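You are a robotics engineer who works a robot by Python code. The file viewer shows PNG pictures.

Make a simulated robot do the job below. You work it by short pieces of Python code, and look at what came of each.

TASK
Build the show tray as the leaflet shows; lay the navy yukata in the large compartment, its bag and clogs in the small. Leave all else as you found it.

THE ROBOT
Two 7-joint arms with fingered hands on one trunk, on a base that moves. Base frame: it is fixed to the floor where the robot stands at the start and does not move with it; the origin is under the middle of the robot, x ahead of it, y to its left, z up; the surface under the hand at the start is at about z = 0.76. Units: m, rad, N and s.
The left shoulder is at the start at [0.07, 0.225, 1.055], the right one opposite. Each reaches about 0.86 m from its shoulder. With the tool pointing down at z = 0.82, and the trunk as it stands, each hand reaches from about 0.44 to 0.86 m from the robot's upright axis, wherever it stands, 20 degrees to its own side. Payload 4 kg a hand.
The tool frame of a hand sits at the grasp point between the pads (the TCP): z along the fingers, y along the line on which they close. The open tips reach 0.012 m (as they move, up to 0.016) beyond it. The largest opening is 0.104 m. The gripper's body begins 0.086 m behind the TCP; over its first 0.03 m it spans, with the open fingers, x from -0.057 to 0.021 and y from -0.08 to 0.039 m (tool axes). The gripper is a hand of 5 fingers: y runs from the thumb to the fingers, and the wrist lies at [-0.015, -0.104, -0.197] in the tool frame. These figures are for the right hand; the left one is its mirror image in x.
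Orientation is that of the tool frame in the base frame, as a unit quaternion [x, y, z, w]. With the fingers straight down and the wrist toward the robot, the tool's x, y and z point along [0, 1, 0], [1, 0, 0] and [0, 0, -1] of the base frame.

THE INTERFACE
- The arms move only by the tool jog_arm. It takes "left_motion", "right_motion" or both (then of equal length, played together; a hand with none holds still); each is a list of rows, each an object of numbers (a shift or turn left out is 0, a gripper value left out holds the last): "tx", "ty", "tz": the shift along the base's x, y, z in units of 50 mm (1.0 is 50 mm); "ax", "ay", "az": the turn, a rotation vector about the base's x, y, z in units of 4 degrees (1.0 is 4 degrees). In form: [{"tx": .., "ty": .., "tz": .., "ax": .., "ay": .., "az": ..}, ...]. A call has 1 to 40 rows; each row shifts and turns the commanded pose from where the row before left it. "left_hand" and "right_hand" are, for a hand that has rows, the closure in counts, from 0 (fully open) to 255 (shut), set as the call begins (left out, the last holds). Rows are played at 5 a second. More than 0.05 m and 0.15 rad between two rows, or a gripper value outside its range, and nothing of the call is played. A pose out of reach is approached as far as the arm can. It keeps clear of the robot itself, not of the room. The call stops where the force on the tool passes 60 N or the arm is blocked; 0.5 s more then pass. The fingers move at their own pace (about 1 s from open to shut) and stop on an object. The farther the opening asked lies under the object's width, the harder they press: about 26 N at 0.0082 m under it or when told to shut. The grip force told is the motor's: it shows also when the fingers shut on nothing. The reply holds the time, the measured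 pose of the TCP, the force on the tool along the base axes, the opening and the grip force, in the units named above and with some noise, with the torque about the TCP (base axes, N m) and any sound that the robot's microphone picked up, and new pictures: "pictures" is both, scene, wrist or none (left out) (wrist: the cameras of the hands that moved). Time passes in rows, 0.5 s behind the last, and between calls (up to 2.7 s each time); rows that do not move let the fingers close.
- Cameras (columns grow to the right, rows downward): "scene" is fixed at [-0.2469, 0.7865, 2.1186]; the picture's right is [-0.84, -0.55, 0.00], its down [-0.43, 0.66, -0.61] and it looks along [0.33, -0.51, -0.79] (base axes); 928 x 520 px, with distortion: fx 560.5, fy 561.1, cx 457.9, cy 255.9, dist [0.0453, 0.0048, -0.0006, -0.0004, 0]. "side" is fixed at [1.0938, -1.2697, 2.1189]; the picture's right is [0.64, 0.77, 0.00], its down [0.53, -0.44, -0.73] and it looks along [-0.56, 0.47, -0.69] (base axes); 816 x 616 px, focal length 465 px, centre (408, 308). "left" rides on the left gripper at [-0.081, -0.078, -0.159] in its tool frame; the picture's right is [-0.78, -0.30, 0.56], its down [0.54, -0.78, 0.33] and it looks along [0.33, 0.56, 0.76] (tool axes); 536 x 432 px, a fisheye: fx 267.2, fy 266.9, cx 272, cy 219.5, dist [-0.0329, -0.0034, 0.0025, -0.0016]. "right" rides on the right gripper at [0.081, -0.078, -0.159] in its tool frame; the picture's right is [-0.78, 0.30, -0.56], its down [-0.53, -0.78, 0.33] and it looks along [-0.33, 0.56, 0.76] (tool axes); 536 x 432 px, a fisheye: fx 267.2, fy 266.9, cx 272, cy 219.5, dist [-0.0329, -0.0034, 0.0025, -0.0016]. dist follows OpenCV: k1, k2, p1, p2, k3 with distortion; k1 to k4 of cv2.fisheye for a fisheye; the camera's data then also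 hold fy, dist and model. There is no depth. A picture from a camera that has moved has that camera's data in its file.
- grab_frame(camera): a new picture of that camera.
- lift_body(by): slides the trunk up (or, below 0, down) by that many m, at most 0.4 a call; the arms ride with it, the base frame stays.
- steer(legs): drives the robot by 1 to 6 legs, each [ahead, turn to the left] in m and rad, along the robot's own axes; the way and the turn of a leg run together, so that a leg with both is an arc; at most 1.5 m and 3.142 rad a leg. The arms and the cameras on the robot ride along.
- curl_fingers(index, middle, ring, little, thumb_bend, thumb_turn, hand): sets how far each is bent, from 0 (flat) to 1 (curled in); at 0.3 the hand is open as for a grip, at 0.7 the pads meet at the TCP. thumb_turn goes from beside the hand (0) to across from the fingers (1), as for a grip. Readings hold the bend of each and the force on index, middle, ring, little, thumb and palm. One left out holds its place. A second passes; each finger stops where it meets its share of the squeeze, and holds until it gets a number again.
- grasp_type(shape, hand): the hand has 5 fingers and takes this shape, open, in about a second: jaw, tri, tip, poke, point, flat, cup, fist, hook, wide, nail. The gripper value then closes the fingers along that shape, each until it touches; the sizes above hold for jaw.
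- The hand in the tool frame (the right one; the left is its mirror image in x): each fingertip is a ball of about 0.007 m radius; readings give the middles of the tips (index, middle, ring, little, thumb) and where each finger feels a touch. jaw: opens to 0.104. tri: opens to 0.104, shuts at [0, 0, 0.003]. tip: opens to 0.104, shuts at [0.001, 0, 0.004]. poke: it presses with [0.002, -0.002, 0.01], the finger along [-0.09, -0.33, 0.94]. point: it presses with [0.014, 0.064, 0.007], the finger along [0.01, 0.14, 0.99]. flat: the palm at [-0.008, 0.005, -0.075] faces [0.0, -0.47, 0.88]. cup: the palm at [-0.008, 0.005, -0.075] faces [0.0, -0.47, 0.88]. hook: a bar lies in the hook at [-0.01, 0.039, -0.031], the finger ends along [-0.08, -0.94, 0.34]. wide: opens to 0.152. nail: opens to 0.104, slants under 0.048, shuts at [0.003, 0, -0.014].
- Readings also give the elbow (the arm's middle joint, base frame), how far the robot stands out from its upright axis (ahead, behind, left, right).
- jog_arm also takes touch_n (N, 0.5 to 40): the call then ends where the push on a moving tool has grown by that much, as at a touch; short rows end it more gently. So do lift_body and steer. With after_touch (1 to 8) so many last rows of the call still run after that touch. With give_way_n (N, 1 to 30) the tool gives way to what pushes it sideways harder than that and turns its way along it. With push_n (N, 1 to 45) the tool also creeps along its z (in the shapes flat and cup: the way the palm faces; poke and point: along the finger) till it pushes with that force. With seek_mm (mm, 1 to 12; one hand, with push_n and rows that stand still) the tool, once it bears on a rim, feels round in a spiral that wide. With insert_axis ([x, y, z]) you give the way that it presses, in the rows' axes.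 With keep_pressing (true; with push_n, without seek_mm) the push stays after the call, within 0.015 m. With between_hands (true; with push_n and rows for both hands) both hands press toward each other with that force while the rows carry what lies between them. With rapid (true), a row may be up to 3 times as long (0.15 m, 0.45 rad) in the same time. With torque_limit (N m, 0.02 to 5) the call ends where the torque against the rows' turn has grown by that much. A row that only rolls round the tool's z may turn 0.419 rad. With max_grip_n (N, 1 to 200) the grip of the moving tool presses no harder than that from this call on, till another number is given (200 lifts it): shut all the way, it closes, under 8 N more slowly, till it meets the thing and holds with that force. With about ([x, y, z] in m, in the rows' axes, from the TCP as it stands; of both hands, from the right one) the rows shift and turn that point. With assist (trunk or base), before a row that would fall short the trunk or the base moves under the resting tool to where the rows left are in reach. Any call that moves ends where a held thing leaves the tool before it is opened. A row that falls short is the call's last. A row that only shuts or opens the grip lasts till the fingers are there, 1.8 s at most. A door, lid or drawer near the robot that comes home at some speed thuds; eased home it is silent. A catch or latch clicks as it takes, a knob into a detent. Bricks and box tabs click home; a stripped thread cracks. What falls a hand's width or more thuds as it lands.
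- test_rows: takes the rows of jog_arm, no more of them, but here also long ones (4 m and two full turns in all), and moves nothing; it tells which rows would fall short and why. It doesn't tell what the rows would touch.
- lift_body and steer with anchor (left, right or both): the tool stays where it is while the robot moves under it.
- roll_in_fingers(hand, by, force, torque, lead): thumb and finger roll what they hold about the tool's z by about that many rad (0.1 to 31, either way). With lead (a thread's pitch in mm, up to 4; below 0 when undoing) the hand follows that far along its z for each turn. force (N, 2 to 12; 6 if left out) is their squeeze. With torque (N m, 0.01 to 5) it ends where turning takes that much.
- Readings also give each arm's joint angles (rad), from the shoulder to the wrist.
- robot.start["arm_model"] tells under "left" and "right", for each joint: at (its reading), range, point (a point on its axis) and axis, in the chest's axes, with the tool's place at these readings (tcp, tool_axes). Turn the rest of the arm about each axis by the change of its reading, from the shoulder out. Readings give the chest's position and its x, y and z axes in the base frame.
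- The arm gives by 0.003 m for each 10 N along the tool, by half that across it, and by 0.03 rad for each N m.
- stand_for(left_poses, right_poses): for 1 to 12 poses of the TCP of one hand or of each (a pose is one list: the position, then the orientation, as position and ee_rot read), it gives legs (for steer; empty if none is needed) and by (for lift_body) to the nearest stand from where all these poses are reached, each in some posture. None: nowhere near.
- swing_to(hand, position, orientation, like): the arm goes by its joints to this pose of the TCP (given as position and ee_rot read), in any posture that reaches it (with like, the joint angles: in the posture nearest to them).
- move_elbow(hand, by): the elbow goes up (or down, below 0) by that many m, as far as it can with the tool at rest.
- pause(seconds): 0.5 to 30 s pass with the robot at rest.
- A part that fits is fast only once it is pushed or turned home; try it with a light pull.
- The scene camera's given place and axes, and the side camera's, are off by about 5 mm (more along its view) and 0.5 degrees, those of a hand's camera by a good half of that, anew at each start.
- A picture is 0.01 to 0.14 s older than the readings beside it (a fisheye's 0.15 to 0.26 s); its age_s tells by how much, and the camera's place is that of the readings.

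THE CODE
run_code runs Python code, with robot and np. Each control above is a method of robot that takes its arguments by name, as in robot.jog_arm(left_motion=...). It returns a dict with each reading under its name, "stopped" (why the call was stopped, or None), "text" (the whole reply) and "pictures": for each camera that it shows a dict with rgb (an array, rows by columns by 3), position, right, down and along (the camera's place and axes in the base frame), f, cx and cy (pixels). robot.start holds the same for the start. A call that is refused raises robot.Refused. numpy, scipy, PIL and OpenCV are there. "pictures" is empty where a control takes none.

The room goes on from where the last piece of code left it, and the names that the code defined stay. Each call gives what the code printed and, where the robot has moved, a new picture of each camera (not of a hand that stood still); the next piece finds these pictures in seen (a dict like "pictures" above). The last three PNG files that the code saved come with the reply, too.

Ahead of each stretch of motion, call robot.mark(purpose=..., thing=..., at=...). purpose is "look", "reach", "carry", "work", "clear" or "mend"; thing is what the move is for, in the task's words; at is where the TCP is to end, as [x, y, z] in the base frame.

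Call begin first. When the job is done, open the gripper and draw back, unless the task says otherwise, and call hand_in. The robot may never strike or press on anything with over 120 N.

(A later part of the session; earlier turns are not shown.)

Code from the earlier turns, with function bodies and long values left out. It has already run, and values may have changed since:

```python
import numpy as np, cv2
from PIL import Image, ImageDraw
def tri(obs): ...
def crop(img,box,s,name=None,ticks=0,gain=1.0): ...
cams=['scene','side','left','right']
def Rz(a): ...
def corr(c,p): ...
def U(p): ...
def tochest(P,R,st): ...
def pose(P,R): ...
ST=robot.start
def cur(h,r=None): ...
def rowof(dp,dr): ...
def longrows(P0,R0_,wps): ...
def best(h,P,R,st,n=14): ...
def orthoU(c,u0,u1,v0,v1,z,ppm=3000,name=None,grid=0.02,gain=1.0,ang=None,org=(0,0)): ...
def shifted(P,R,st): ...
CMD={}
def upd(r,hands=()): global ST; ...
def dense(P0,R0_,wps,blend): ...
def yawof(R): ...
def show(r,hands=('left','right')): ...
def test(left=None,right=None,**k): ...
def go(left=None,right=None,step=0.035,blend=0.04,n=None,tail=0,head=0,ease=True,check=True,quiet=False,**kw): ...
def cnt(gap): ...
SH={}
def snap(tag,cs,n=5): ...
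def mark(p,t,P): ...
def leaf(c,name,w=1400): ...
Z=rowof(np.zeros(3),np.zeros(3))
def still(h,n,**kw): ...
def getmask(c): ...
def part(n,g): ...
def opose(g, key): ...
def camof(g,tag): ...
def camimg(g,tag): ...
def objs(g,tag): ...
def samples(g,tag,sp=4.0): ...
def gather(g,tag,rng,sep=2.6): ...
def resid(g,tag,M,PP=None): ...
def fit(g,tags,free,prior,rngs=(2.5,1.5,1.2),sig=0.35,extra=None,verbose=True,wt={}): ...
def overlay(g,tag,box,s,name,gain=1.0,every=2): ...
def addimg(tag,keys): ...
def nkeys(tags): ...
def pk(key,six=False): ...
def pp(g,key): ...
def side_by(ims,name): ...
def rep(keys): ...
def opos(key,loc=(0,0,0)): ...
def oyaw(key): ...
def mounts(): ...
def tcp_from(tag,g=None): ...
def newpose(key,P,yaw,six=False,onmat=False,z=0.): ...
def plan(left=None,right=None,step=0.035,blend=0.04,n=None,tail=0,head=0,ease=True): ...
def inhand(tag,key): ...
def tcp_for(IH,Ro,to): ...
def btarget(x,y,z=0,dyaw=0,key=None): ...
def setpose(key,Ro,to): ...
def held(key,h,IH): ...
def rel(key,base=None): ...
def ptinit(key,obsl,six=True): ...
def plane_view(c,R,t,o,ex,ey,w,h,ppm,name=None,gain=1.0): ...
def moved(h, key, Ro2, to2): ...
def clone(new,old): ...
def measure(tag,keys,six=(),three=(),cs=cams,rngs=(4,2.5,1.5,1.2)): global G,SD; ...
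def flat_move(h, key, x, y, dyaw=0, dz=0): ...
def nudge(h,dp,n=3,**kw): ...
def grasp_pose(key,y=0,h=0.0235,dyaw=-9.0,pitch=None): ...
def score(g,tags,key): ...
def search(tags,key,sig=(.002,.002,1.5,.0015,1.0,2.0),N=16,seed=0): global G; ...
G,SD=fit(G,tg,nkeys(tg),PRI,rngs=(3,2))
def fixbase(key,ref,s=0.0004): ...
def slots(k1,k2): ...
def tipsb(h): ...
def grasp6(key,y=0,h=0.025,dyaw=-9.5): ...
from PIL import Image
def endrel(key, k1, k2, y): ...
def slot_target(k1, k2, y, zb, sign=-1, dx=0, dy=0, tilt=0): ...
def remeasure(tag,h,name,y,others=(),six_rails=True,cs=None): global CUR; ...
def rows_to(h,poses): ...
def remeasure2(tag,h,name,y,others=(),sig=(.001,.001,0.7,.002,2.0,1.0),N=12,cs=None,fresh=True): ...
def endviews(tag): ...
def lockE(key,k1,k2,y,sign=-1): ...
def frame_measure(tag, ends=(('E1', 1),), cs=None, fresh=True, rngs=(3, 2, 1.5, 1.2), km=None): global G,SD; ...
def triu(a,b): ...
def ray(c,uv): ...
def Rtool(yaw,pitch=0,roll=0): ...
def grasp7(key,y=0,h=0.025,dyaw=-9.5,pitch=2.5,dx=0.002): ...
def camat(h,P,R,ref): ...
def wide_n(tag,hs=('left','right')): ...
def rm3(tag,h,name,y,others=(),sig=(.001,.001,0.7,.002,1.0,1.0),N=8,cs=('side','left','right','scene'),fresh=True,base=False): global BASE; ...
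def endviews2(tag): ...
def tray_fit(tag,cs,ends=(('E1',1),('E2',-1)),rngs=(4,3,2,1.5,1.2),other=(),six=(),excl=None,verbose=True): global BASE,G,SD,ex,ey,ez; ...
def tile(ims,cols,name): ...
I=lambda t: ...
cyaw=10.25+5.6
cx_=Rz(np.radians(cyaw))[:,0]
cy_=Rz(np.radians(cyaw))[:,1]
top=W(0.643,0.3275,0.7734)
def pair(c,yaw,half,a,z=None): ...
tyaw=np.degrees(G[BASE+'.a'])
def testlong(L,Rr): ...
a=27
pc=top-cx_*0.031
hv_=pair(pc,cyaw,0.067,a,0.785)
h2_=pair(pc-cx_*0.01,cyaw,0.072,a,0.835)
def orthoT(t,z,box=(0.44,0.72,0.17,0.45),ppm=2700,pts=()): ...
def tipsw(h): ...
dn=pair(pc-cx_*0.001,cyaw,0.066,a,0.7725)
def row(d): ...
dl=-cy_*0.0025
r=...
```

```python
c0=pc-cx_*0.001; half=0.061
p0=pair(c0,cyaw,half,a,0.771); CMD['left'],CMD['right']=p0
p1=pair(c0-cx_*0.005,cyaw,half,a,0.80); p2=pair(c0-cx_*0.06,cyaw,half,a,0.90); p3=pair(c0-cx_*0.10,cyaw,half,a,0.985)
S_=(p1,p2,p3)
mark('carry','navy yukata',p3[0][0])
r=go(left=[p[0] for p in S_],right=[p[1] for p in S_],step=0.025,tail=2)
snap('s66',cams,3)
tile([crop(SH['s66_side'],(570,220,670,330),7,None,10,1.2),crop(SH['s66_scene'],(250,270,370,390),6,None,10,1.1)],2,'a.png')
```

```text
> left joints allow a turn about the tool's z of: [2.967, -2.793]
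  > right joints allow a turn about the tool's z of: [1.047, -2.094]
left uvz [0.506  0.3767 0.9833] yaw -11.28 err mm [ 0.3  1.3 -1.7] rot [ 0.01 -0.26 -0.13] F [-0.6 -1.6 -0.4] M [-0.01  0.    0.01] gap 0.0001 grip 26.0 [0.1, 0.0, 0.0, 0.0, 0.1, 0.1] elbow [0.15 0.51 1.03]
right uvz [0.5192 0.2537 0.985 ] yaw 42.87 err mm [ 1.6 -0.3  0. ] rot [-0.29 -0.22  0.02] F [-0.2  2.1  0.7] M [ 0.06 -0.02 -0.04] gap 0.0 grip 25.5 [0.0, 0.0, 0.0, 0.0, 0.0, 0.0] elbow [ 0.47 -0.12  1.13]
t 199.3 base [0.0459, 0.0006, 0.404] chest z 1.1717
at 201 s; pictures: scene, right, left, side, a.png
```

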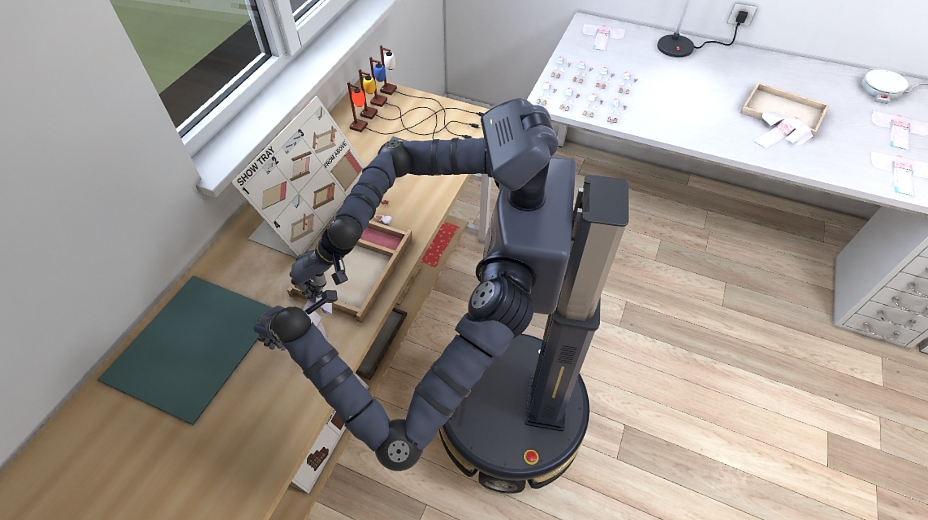

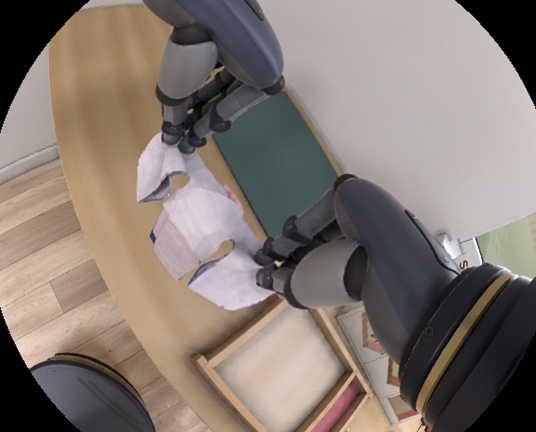

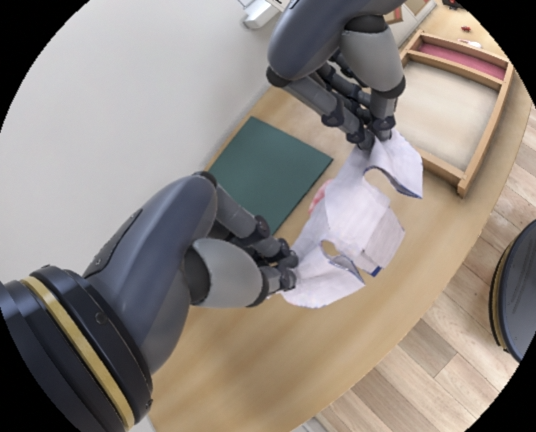

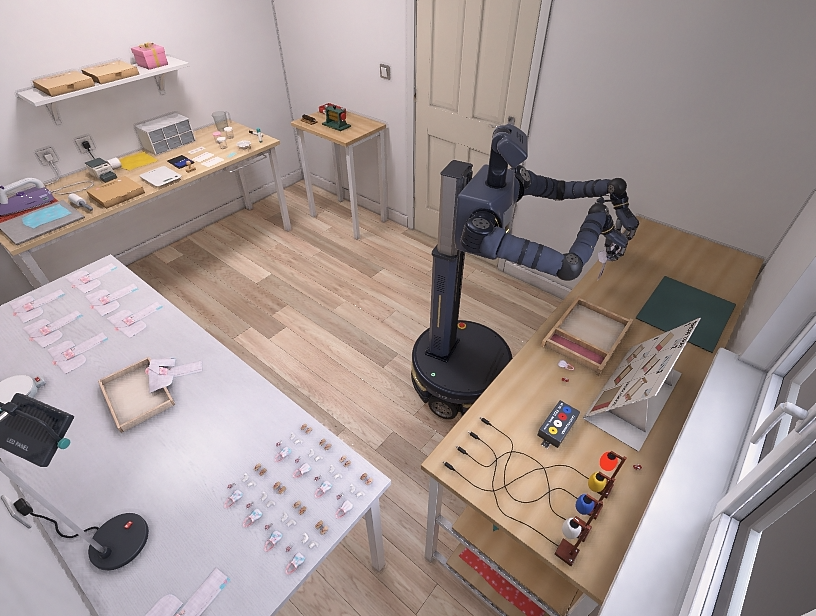

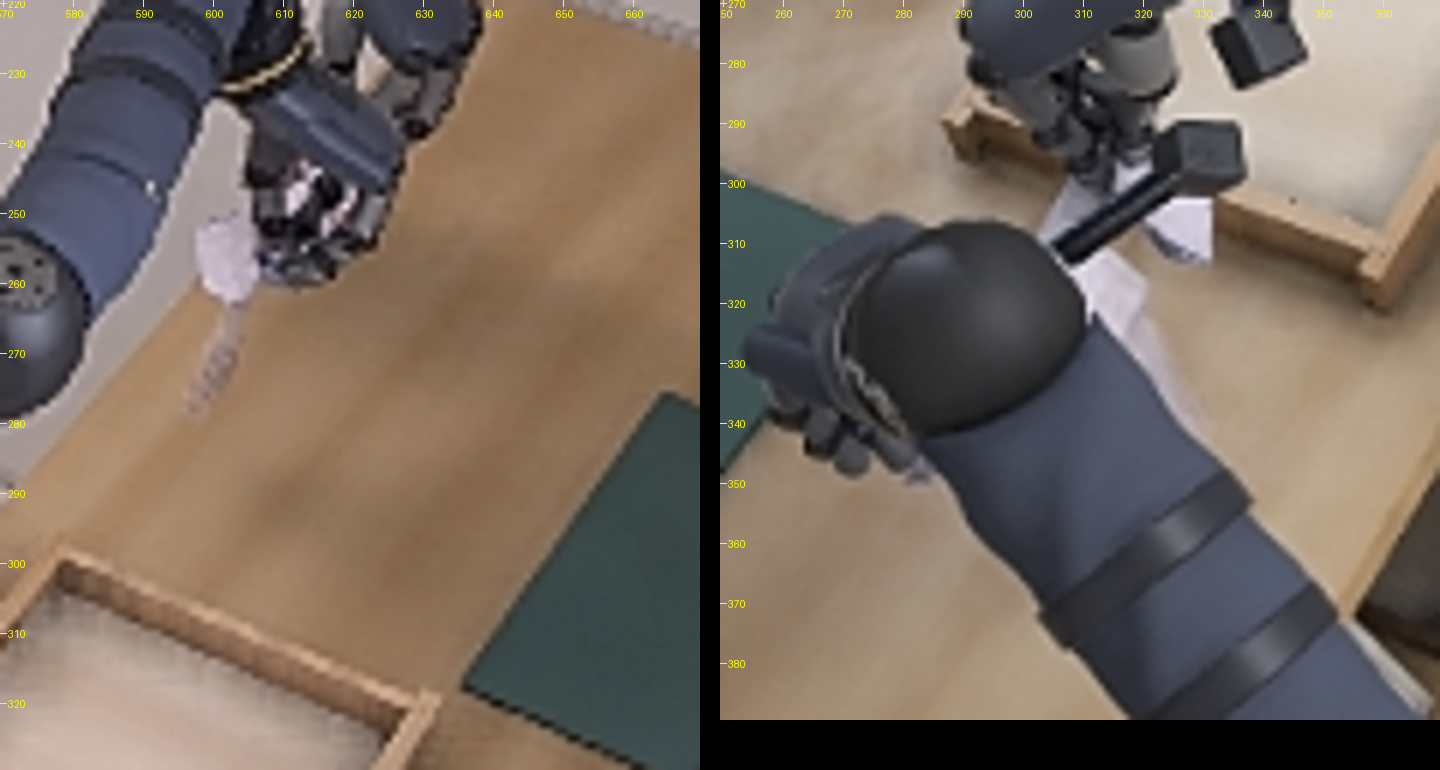

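```python
snap('s67',cams,3)
for c in cams: addimg('s67_'+c,['mat@0'])
tile([crop(SH['s67_left'],(270,115,440,320),4.5,None,10),crop(SH['s67_right'],(120,120,290,325),4.5,None,10)],2,'a.png')
```

```text
at 202 s; pictures: a.png
```

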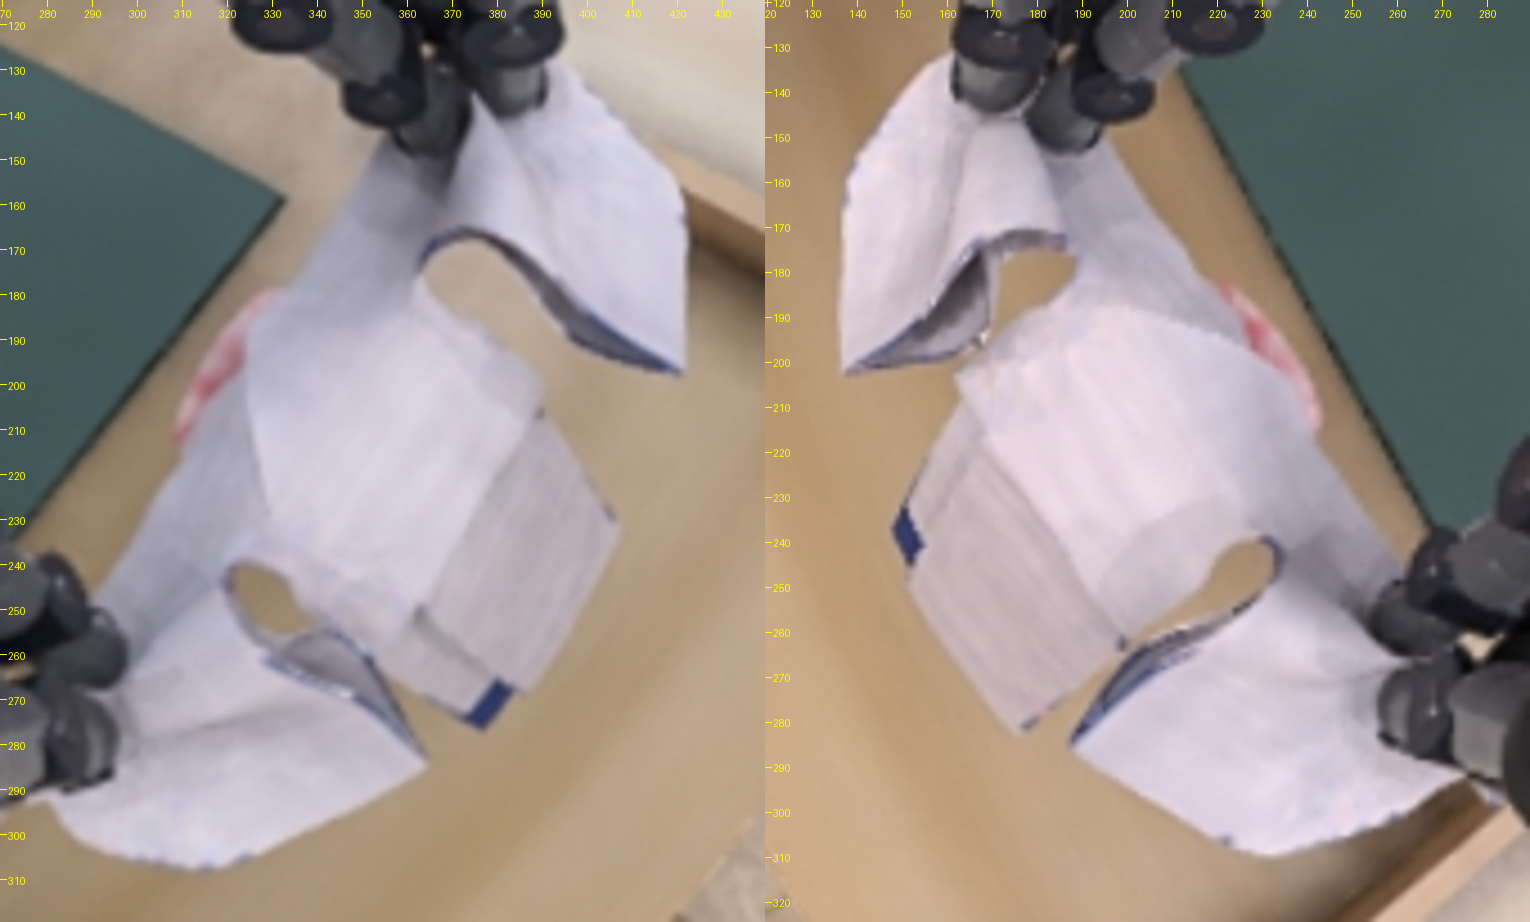

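```python
cl,cr=camimg(G,'s67_left'),camimg(G,'s67_right')
mid=(cur('left')[0]+cur('right')[0])/2; Rc=Rz(np.radians(cyaw))
for nm,a_,b_ in [('hemL',(377,277),(147.5,237)),('hemR',(407,232),(176.5,282.5)),('slvL',(365,284.5),(137,203)),('slvR',(422,198),(187,285.5)),('collarL',(309,213),(220.5,182.5)),('collarR',(333,179),(243,215)),('kneeL',(358,258),(161.5,203.5)),('kneeR',(391,200),(196,259))]:
    p,res=tri([(cl,a_),(cr,b_)]); print(nm,np.round(Rc.T@(p-mid)*1000,1),np.round(res,1).tolist())
```

```text
hemL [ -20.1   27.6 -152.1] [[-0.4, -0.3], [-0.4, 0.2]]
hemR [ -20.1  -36.9 -156.2] [[-0.5, -0.5], [-0.6, 0.3]]
slvL [-46.1  36.8 -37. ] [[-0.5, -0.5], [-0.6, 0.3]]
slvR [-52.2 -36.7 -23.2] [[-0.6, -0.5], [-0.7, 0.4]]
collarL [ 20.8  16.  -20.9] [[-0.4, -0.3], [-0.5, 0.3]]
collarR [ 18.  -17.3 -17.2] [[-1.1, -1.0], [-1.3, 0.7]]
kneeL [-33.5  23.8 -24.5] [[-0.9, -0.8], [-1.0, 0.5]]
kneeR [-31.8 -25.3 -26.8] [[0.6, 0.5], [0.7, -0.4]]
at 202 s; pictures: none, as the robot has not moved
```

```python
def tp(x,z,y=0.0405): return pair(btarget(x,y)[1],tyaw,half,a,z)
S_=(tp(-0.072,0.972,0.075),tp(-0.074,0.962),tp(-0.078,0.932))
mark('carry','navy yukata',S_[-1][0][0])
r=go(left=[p[0] for p in S_],right=[p[1] for p in S_],step=0.025,tail=3)
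snap('s68',cams,3)
for c in cams: addimg('s68_'+c,['mat@0'])
tile([crop(SH['s68_left'],(270,115,470,330),4,None,10),crop(SH['s68_right'],(90,120,290,335),4,None,10)],2,'a.png')
```

```text
> left joints allow a turn about the tool's z of: [3.491, -2.269]
  > right joints allow a turn about the tool's z of: [1.745, -4.014]
left uvz [0.5106 0.1084 0.9296] yaw -15.53 err mm [ 1.3  1.1 -2.4] rot [0.   0.   0.18] F [-0.1 -0.2  0.1] M [ 0.    0.02 -0.01] gap 0.0001 grip 26.7 [0.0, 0.0, 0.1, 0.0, 0.0, 0.1] elbow [0.27 0.39 0.98]
right uvz [ 0.5109 -0.0149  0.9321] yaw 38.41 err mm [-0.7 -0.1  0.1] rot [-0.07 -0.09  0.11] F [0.3 1.7 0.2] M [ 0.04 -0.01  0.  ] gap 0.0 grip 26.0 [0.1, 0.0, 0.0, 0.0, 0.0, 0.1] elbow [ 0.43 -0.38  1.1 ]
t 205.4 base [0.0459, 0.0006, 0.404] chest z 1.1747
at 205 s; pictures: scene, right, left, side, a.png
```

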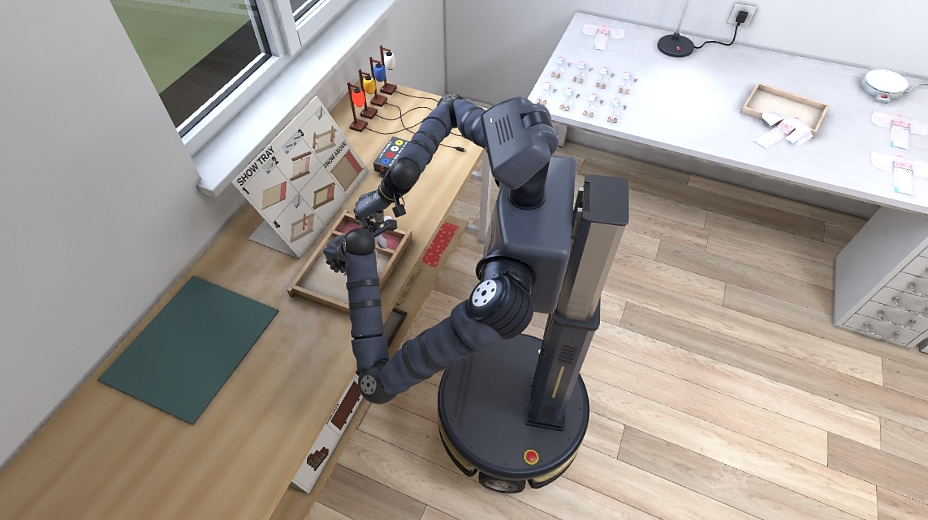

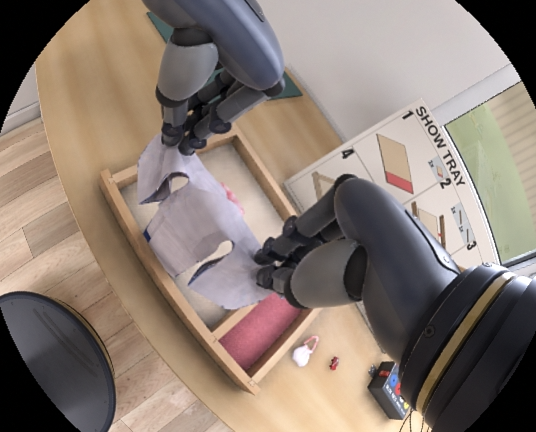

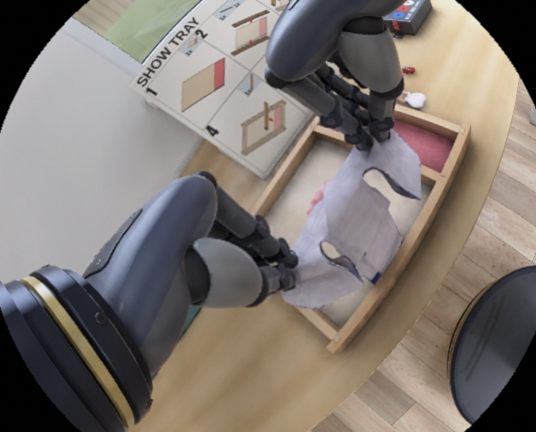

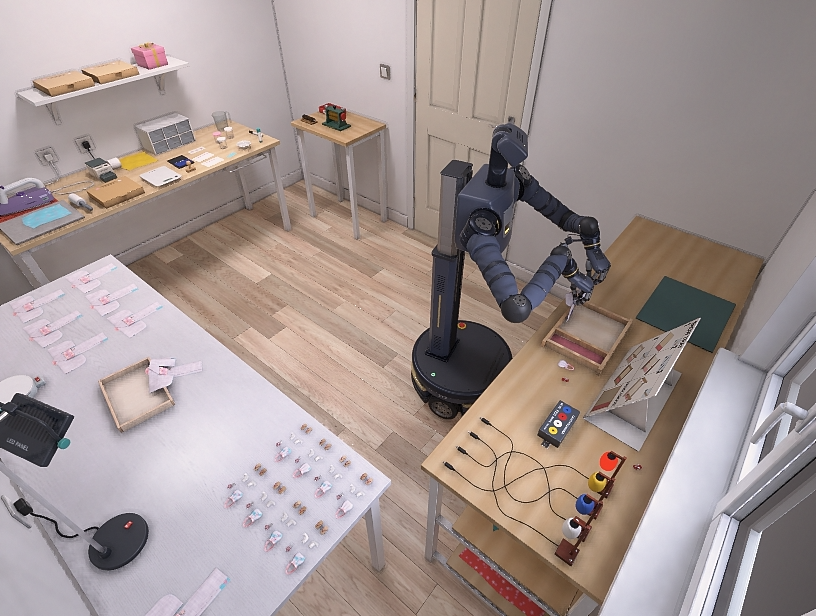

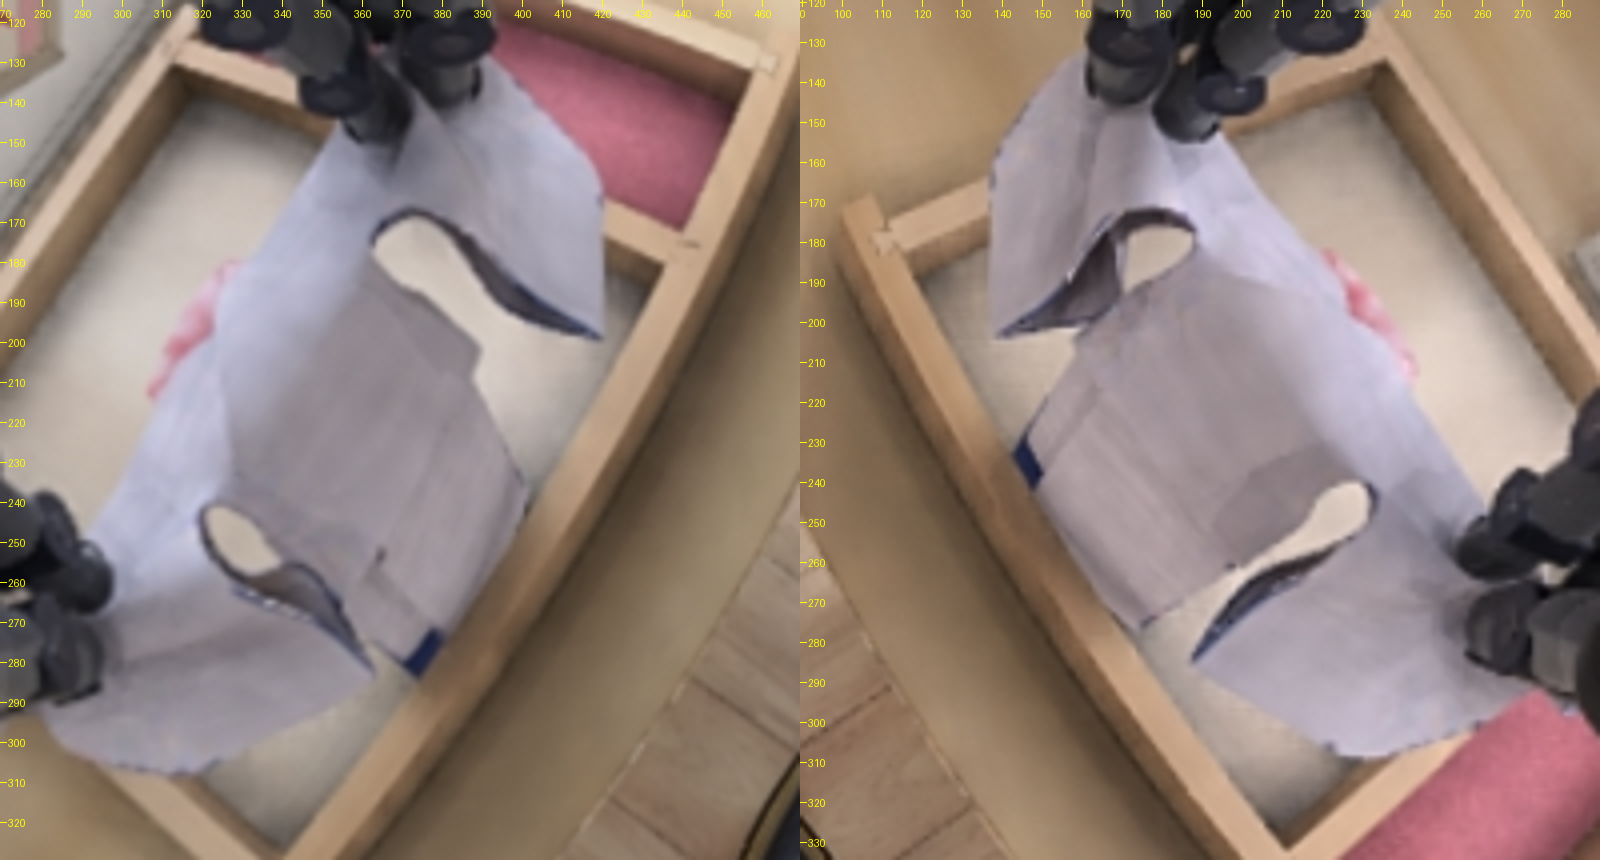

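```python
cl,cr=camimg(G,'s68_left'),camimg(G,'s68_right')
def T(p):
    Rb,tb=btarget(0,0); return Rb.T@(np.asarray(p)-tb)*1000
for nm,a_,b_ in [('hemL',(374,283.5),(143,232)),('hemR',(402,238),(174.5,277)),('slvL',(363,283),(138.5,204)),('slvR',(420,199),(187.5,285)),('collarL',(307,214),(220.5,182.5)),('collarR',(331,180),(243.5,215))]:
    p,res=tri([(cl,a_),(cr,b_)]); print(nm,np.round(T(p),1),np.round(res,1).tolist())
print(T(cur('left')[0]),T(cur('right')[0]))
S_=[tp(x,z) for x,z in((-0.081,0.922),(-0.074,0.914),(-0.055,0.905),(-0.025,0.885),(0.005,0.86),(0.035,0.832),(0.058,0.805))]
mark('carry','navy yukata',tp(0.068,0.783)[0][0])
r=go(left=[p[0] for p in S_],right=[p[1] for p in S_],step=0.014,blend=0.01,tail=2)
snap('s69',cams,3)
for c in cams: addimg('s69_'+c,['mat@0'])
tile([crop(SH['s69_left'],(240,80,536,370),2.7,None,20),crop(SH['s69_right'],(10,80,306,370),2.7,None,20)],2,'a.png')
```

```text
hemL [-105.9   74.7   39.3] [[-0.4, -0.4], [-0.5, 0.2]]
hemR [-98.6  12.6  21.5] [[-0.8, -0.7], [-1.0, 0.4]]
slvL [-125.8   76.   141.7] [[0.1, 0.0], [0.1, -0.0]]
slvR [-132.2    6.   155.8] [[-0.3, -0.3], [-0.4, 0.2]]
collarL [-60.9  57.5 156.6] [[0.1, 0.0], [0.1, -0.0]]
collarR [-62.8  24.8 159.6] [[-0.8, -0.7], [-0.9, 0.5]]
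[-76.7244 102.6094 170.6   ] [-78.6998 -20.5911 173.1   ]
  > left joints allow a turn about the tool's z of: [1.222, -1.571]
  > right joints allow a turn about the tool's z of: [2.793, -2.269]
left uvz [0.6464 0.1125 0.8036] yaw -15.53 err mm [ 1.1  2.7 -1.4] rot [0.   0.   0.18] F [-0.9 -1.6  0.2] M [-0.01  0.04  0.03] gap 0.0001 grip 26.5 [0.0, 0.0, 0.1, 0.0, 0.0, 0.0] elbow [0.3  0.33 0.97]
right uvz [ 0.648  -0.0117  0.8042] yaw 38.41 err mm [ 0.4  0.6 -0.8] rot [-0.07 -0.09  0.11] F [0.2 1.2 0.4] M [0.01 0.01 0.  ] gap 0.0 grip 26.2 [0.0, 0.1, 0.1, 0.1, 0.0, 0.0] elbow [ 0.43 -0.35  1.05]
t 209.7 base [0.0459, 0.0006, 0.404] chest z 1.1734
at 210 s; pictures: scene, right, left, side, a.png
```

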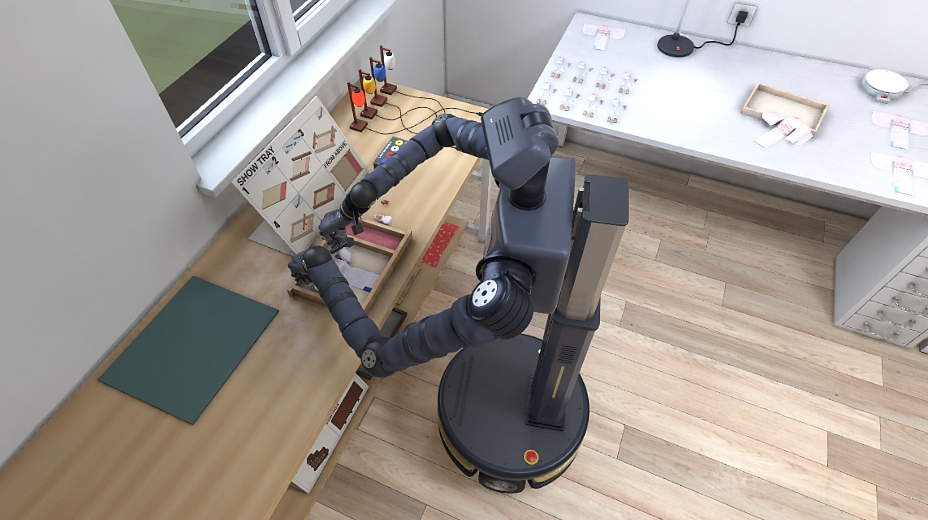

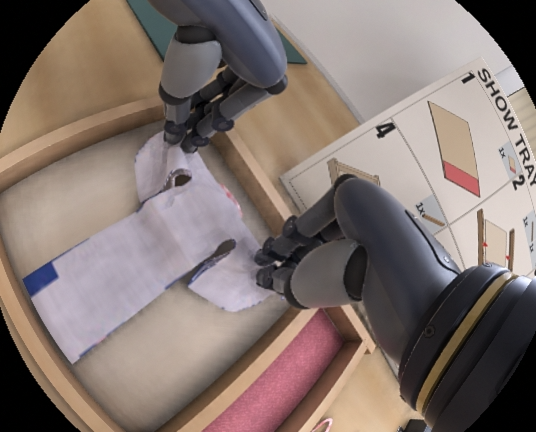

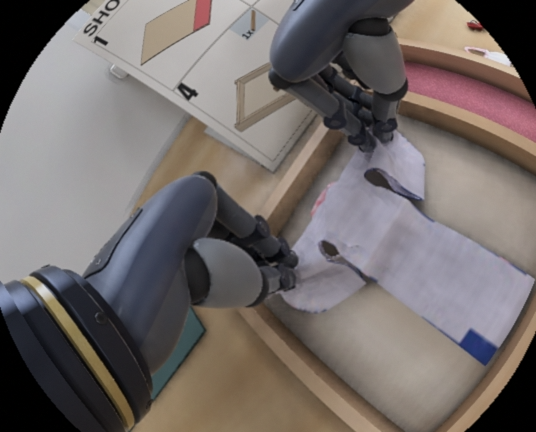

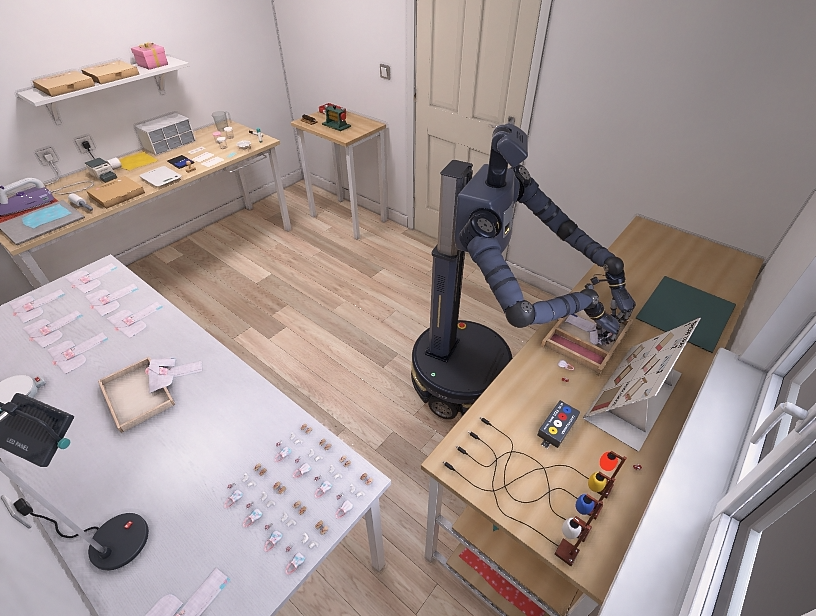

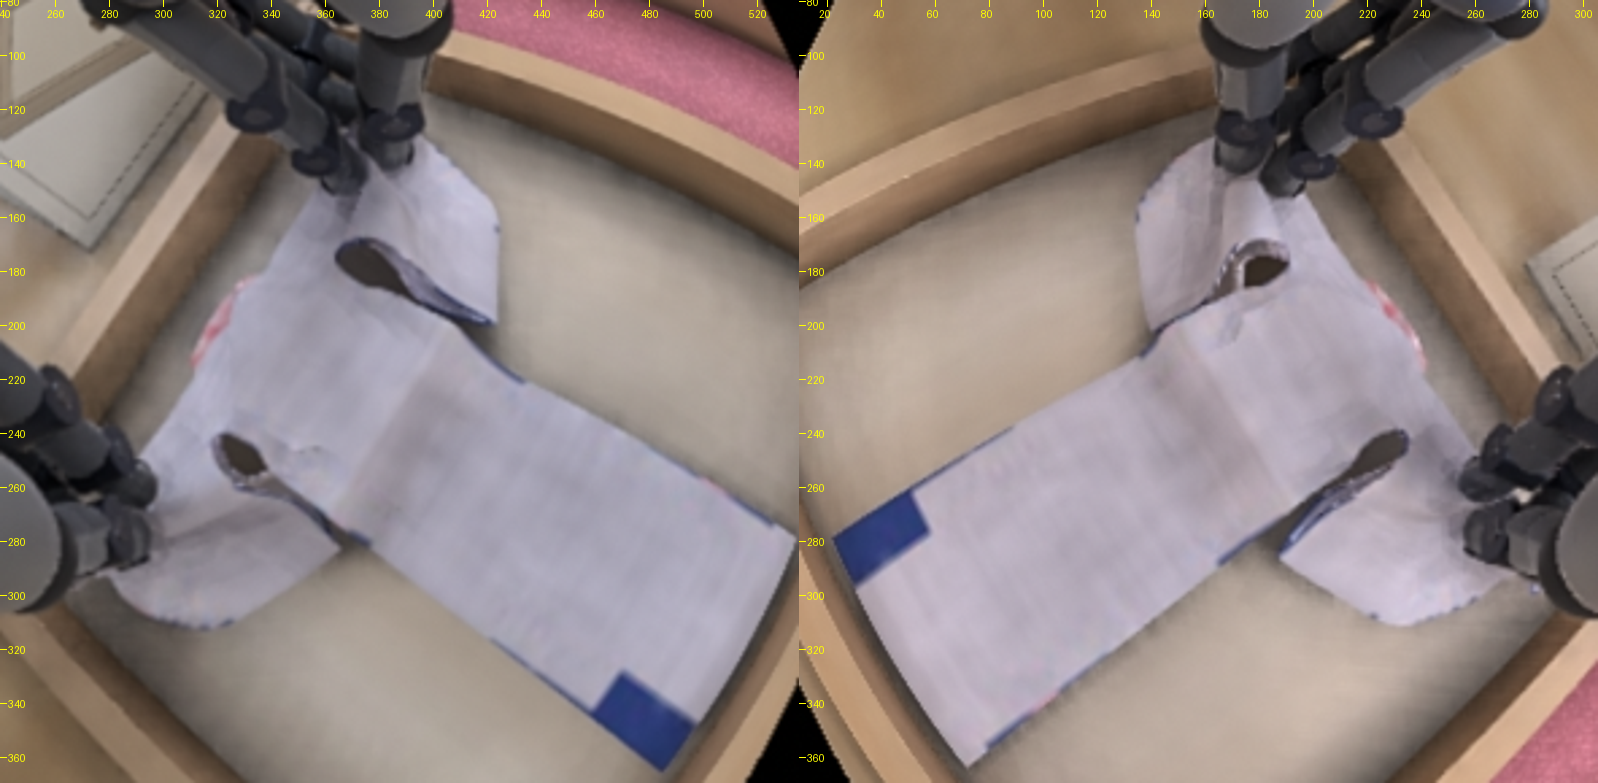

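```python
cl,cr=camimg(G,'s69_left'),camimg(G,'s69_right')
for nm,a_,b_ in [('hemL',(485,365.5),(22.5,279)),('hemR',(534.5,279),(72,363.5)),('slvL',(365.5,283),(142,203)),('slvR',(423,200),(187.5,285)),('collarL',(310,215),(221,184)),('collarR',(333,182),(241.5,216)),('slitL',(319,243),(191,177)),('slitR',(364,174),(235,241))]:
    p,res=tri([(cl,a_),(cr,b_)]); print(nm,np.round(T(p),1),np.round(res,1).tolist())
for h in('left','right'): print(h,np.round([T(p) for p in tipsw(h)],0).tolist())
```

```text
hemL [-101.4   73.8    9.5] [[-0.6, -0.7], [-0.9, 0.2]]
hemR [-100.7    7.1   12.3] [[-0.6, -0.6], [-0.8, 0.3]]
slvL [14.3 76.8  6.6] [[-1.0, -1.1], [-1.3, 0.5]]
slvR [ 5.7  4.6 21.5] [[-0.5, -0.4], [-0.6, 0.3]]
collarL [83.2 57.8 16.7] [[-0.0, -0.0], [-0.0, 0.0]]
collarR [80.  24.3 20.4] [[-0.1, -0.1], [-0.1, 0.0]]
slitL [55.9 72.3 25.7] [[0.0, 0.0], [0.0, -0.0]]
slitR [52.1 10.9 33.8] [[-0.5, -0.5], [-0.6, 0.3]]
left [[61.0, 96.0, 39.0], [67.0, 116.0, 40.0], [72.0, 129.0, 45.0], [80.0, 141.0, 56.0], [54.0, 108.0, 41.0]]
right [[59.0, -11.0, 40.0], [66.0, -31.0, 41.0], [71.0, -45.0, 46.0], [80.0, -58.0, 59.0], [53.0, -23.0, 41.0]]
at 210 s; pictures: none, as the robot has not moved
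```

```python
def tp2(x,z,y=0.0385,hf=0.0595,aa=29,pit=3):
    c=btarget(x,y)[1]; c[2]=z; Rr=Rz(np.radians(tyaw))
    return (c+Rr[:,1]*hf,Rtool(tyaw-aa,pit)),(c-Rr[:,1]*hf,Rtool(tyaw+aa,pit))
S_=[tp2(0.067,0.794),tp2(0.069,0.7835)]
r=go(left=[p[0] for p in S_],right=[p[1] for p in S_],n=4,tail=0)
r=robot.jog_arm(left_motion=[Z]*3,right_motion=[Z]*3,push_n=3); upd(r); show(r)
for h in('left','right'): print(h,np.round([T(p) for p in tipsw(h)],0).tolist(),r[h+'_bend'])
snap('s70',['left','right'],3)
tile([crop(SH['s70_left'],(240,80,536,370),2.7,None,20),crop(SH['s70_right'],(10,80,306,370),2.7,None,20)],2,'a.png')
```

```text
> left joints allow a turn about the tool's z of: [1.047, -1.571]
  > right joints allow a turn about the tool's z of: [2.618, -0.524]
left uvz [0.6575 0.1085 0.7846] yaw -17.82 err mm [1.1 2.1 1.1] rot [-0.06 -0.36 -0.11] F [0.3 1.2 2.5] M [0.   0.01 0.  ] gap 0.0001 grip 26.1 [0.0, 0.0, 0.0, 0.0, 0.0, 0.0] elbow [0.29 0.32 0.96]
right uvz [ 0.6574 -0.0118  0.7842] yaw 40.06 err mm [-1.2  0.8  0.7] rot [-0.33 -0.32 -0.26] F [0.6 0.3 2.6] M [ 0.01 -0.04  0.  ] gap 0.0 grip 25.9 [0.0, 0.2, 0.0, 0.0, 0.0, 0.0] elbow [ 0.43 -0.35  1.04]
t 211.0 base [0.0459, 0.0006, 0.404] chest z 1.1739
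  > left joints allow a turn about the tool's z of: [1.047, -1.396]
  > right joints allow a turn about the tool's z of: [2.618, -0.524]
left uvz [0.6576 0.1084 0.7844] yaw -17.82 err mm [1.2 2.  0.9] rot [-0.06 -0.36 -0.11] F [0.1 0.3 2.6] M [ 0.01 -0.01 -0.01] gap 0.0001 grip 26.4 [0.0, 0.0, 0.0, 0.0, 0.1, 0.1] elbow [0.29 0.32 0.96]
right uvz [ 0.6575 -0.0118  0.7842] yaw 40.21 err mm [-1.1  0.8  0.7] rot [-0.33 -0.32 -0.11] F [-0.8 -0.8  2.9] M [-0.02  0.01  0.03] gap 0.0 grip 25.7 [0.0, 0.0, 0.0, 0.0, 0.0, 0.0] elbow [ 0.43 -0.35  1.04]
t 211.7 base [0.0459, 0.0006, 0.404] chest z 1.1738
left [[72.0, 92.0, 20.0], [79.0, 111.0, 21.0], [84.0, 124.0, 26.0], [92.0, 137.0, 37.0], [66.0, 103.0, 21.0]] [0.67, 0.71, 0.72, 0.72, 0.7, 1.0]
right [[69.0, -11.0, 20.0], [76.0, -31.0, 21.0], [82.0, -45.0, 26.0], [90.0, -58.0, 39.0], [63.0, -23.0, 21.0]] [0.67, 0.71, 0.72, 0.72, 0.7, 1.0]
at 212 s; pictures: scene, right, left, side, a.png
```

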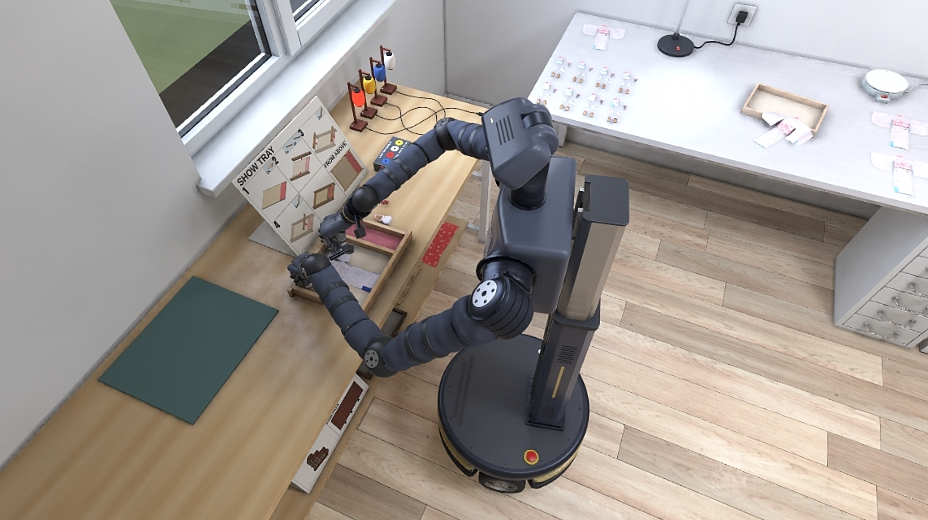

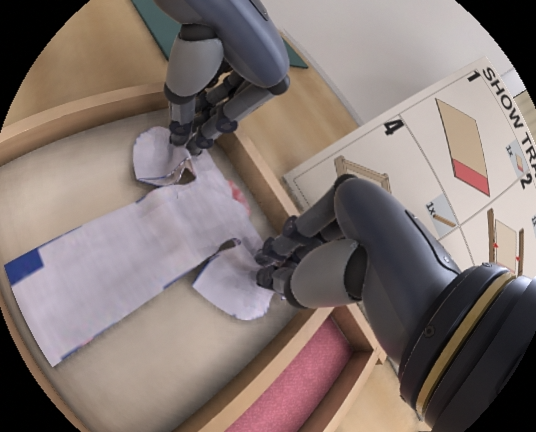

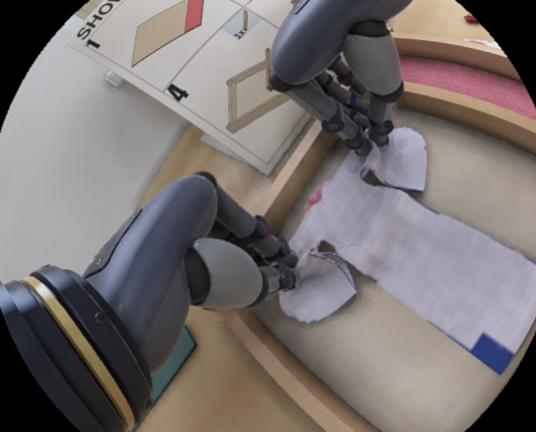

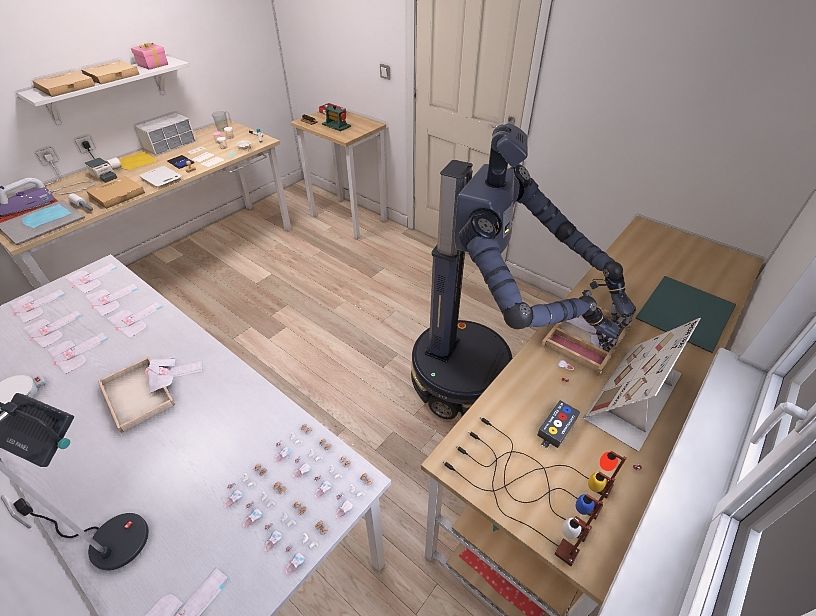

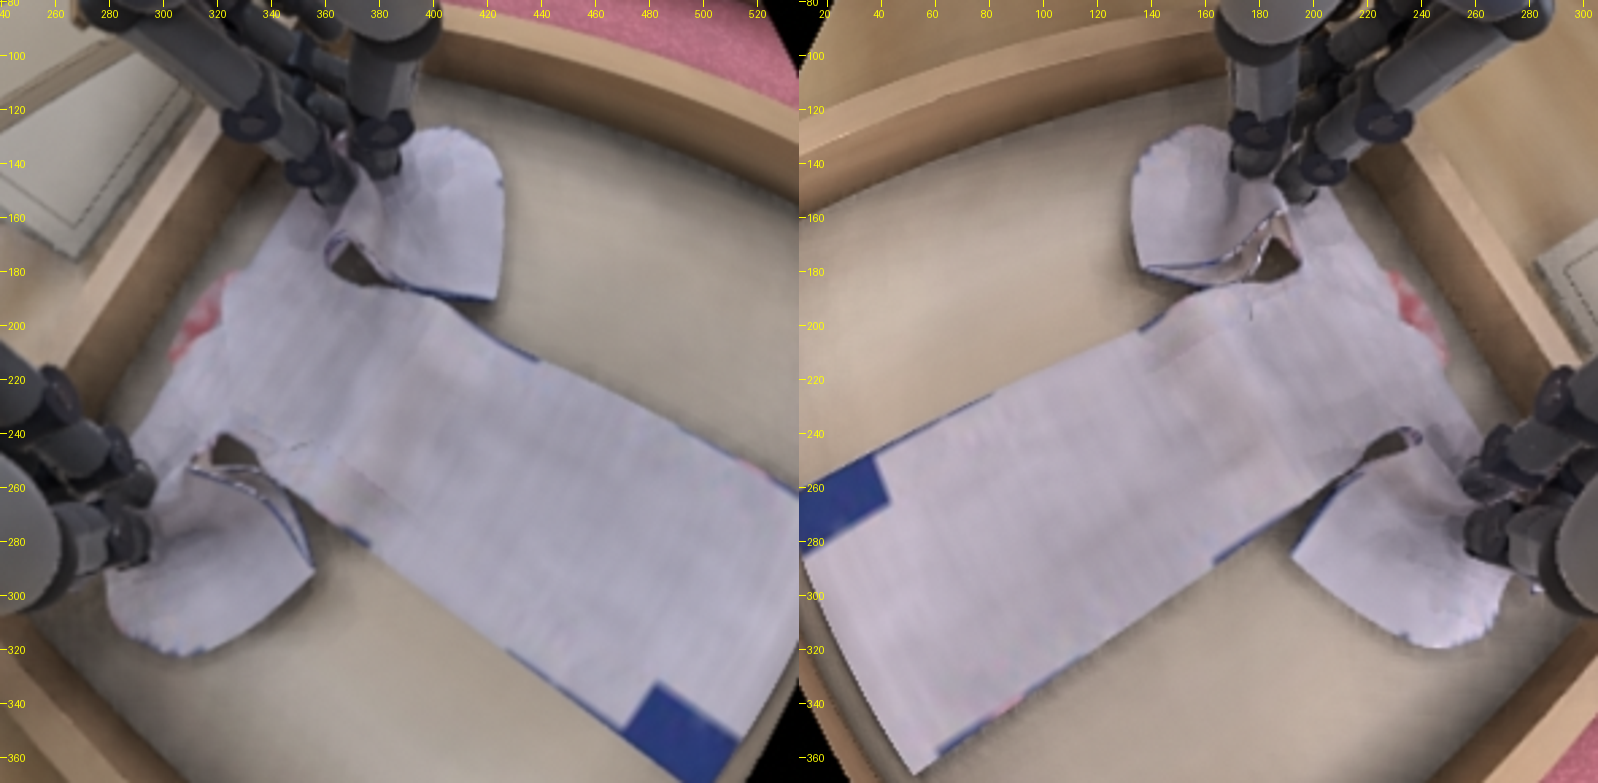

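```python
import inspect
snap('s71',['scene','side','left','right'])
print(ST['text'])
```

```text
time: 211.7
left_position: [0.6278, 0.2237, 0.7844]
left_ee_rot: [0.808, 0.589, 0.018, 0.023]
left_wrist_force: [0.0, 0.3, 2.6]
left_mean force: [-0.04, 0.42, 2.91]
left_moment: [0.01, -0.01, -0.01]
left_finger_gap: 0.0001
left_gripper_force: 26.4
left_shape: jaw
left_bend: [0.67, 0.71, 0.72, 0.72, 0.7, 1.0]
left_finger forces: [0.0, 0.0, 0.0, 0.0, 0.1, 0.1]
left_fingertips: [[-0.0064, 0.0048, 0.0053], [0.0141, 0.0022, 0.0045], [0.0279, 0.0003, -0.0002], [0.0427, 0.0022, -0.0119], [0.0007, -0.0059, 0.0039]]
left_joint angles: [0.833, 0.183, -0.958, 1.236, 0.691, -0.958, 0.079]
left_elbow: [0.2322, 0.3716, 0.9629]
right_position: [0.6491, 0.1054, 0.7842]
right_ee_rot: [0.421, 0.907, 0.023, 0.015]
right_wrist_force: [-0.6, -0.9, 2.9]
right_mean force: [0.03, -0.36, 2.73]
right_moment: [-0.02, 0.01, 0.03]
right_finger_gap: 0.0
right_gripper_force: 25.7
right_shape: jaw
right_bend: [0.67, 0.71, 0.72, 0.72, 0.7, 1.0]
right_finger forces: [0.0, 0.0, 0.0, 0.0, 0.0, 0.0]
right_fingertips: [[0.0074, 0.005, 0.005], [-0.0129, 0.0014, 0.0044], [-0.0279, 0.0003, -0.0005], [-0.044, 0.0017, -0.0133], [-0.0002, -0.0056, 0.0038]]
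right_joint angles: [1.045, 0.7, -1.449, 1.62, 0.618, -0.857, 0.883]
right_elbow: [0.4841, -0.2713, 1.0435]
left joints allow a turn about the tool's z of: [1.047, -1.396]
right joints allow a turn about the tool's z of: [2.618, -0.524]
trunk travel left (down, up): [-0.669, 0.271]
robot x, y, heading: [0.0459, 0.0006, 0.404]
stands out: [0.682, 0.27, 0.349, 0.494]
chest position: [0.0407, 0.0001, 1.1738]
chest axes: [[0.9197, 0.3926, 0.0005], [-0.3926, 0.9197, -0.0001], [-0.0004, -0.0001, 1.0]]
at 212 s; pictures: none, as the robot has not moved
```

```python
print([k for k in SH if k.startswith('s71')])
def img(k): 
    c=SH[k]; return Image.fromarray(np.asarray(c['rgb']).astype(np.uint8))
print(type(SH['s71_scene']), SH['s71_scene'].keys())
img('s71_scene').resize((1856,1040),Image.LANCZOS).save('a.png')
img('s71_side').resize((1632,1232),Image.LANCZOS).save('b.png')
side_by([img('s71_left').resize((1072,864),Image.LANCZOS),img('s71_right').resize((1072,864),Image.LANCZOS)],'c.png')
```

```text
['s71_scene', 's71_side', 's71_left', 's71_right']
<class 'dict'> dict_keys(['position', 'right', 'down', 'along', 'f', 'cx', 'cy', 'fy', 'dist', 'model', 'age_s', 'rgb', 'cam', 'st'])
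at 212 s; pictures: a.png, b.png
```

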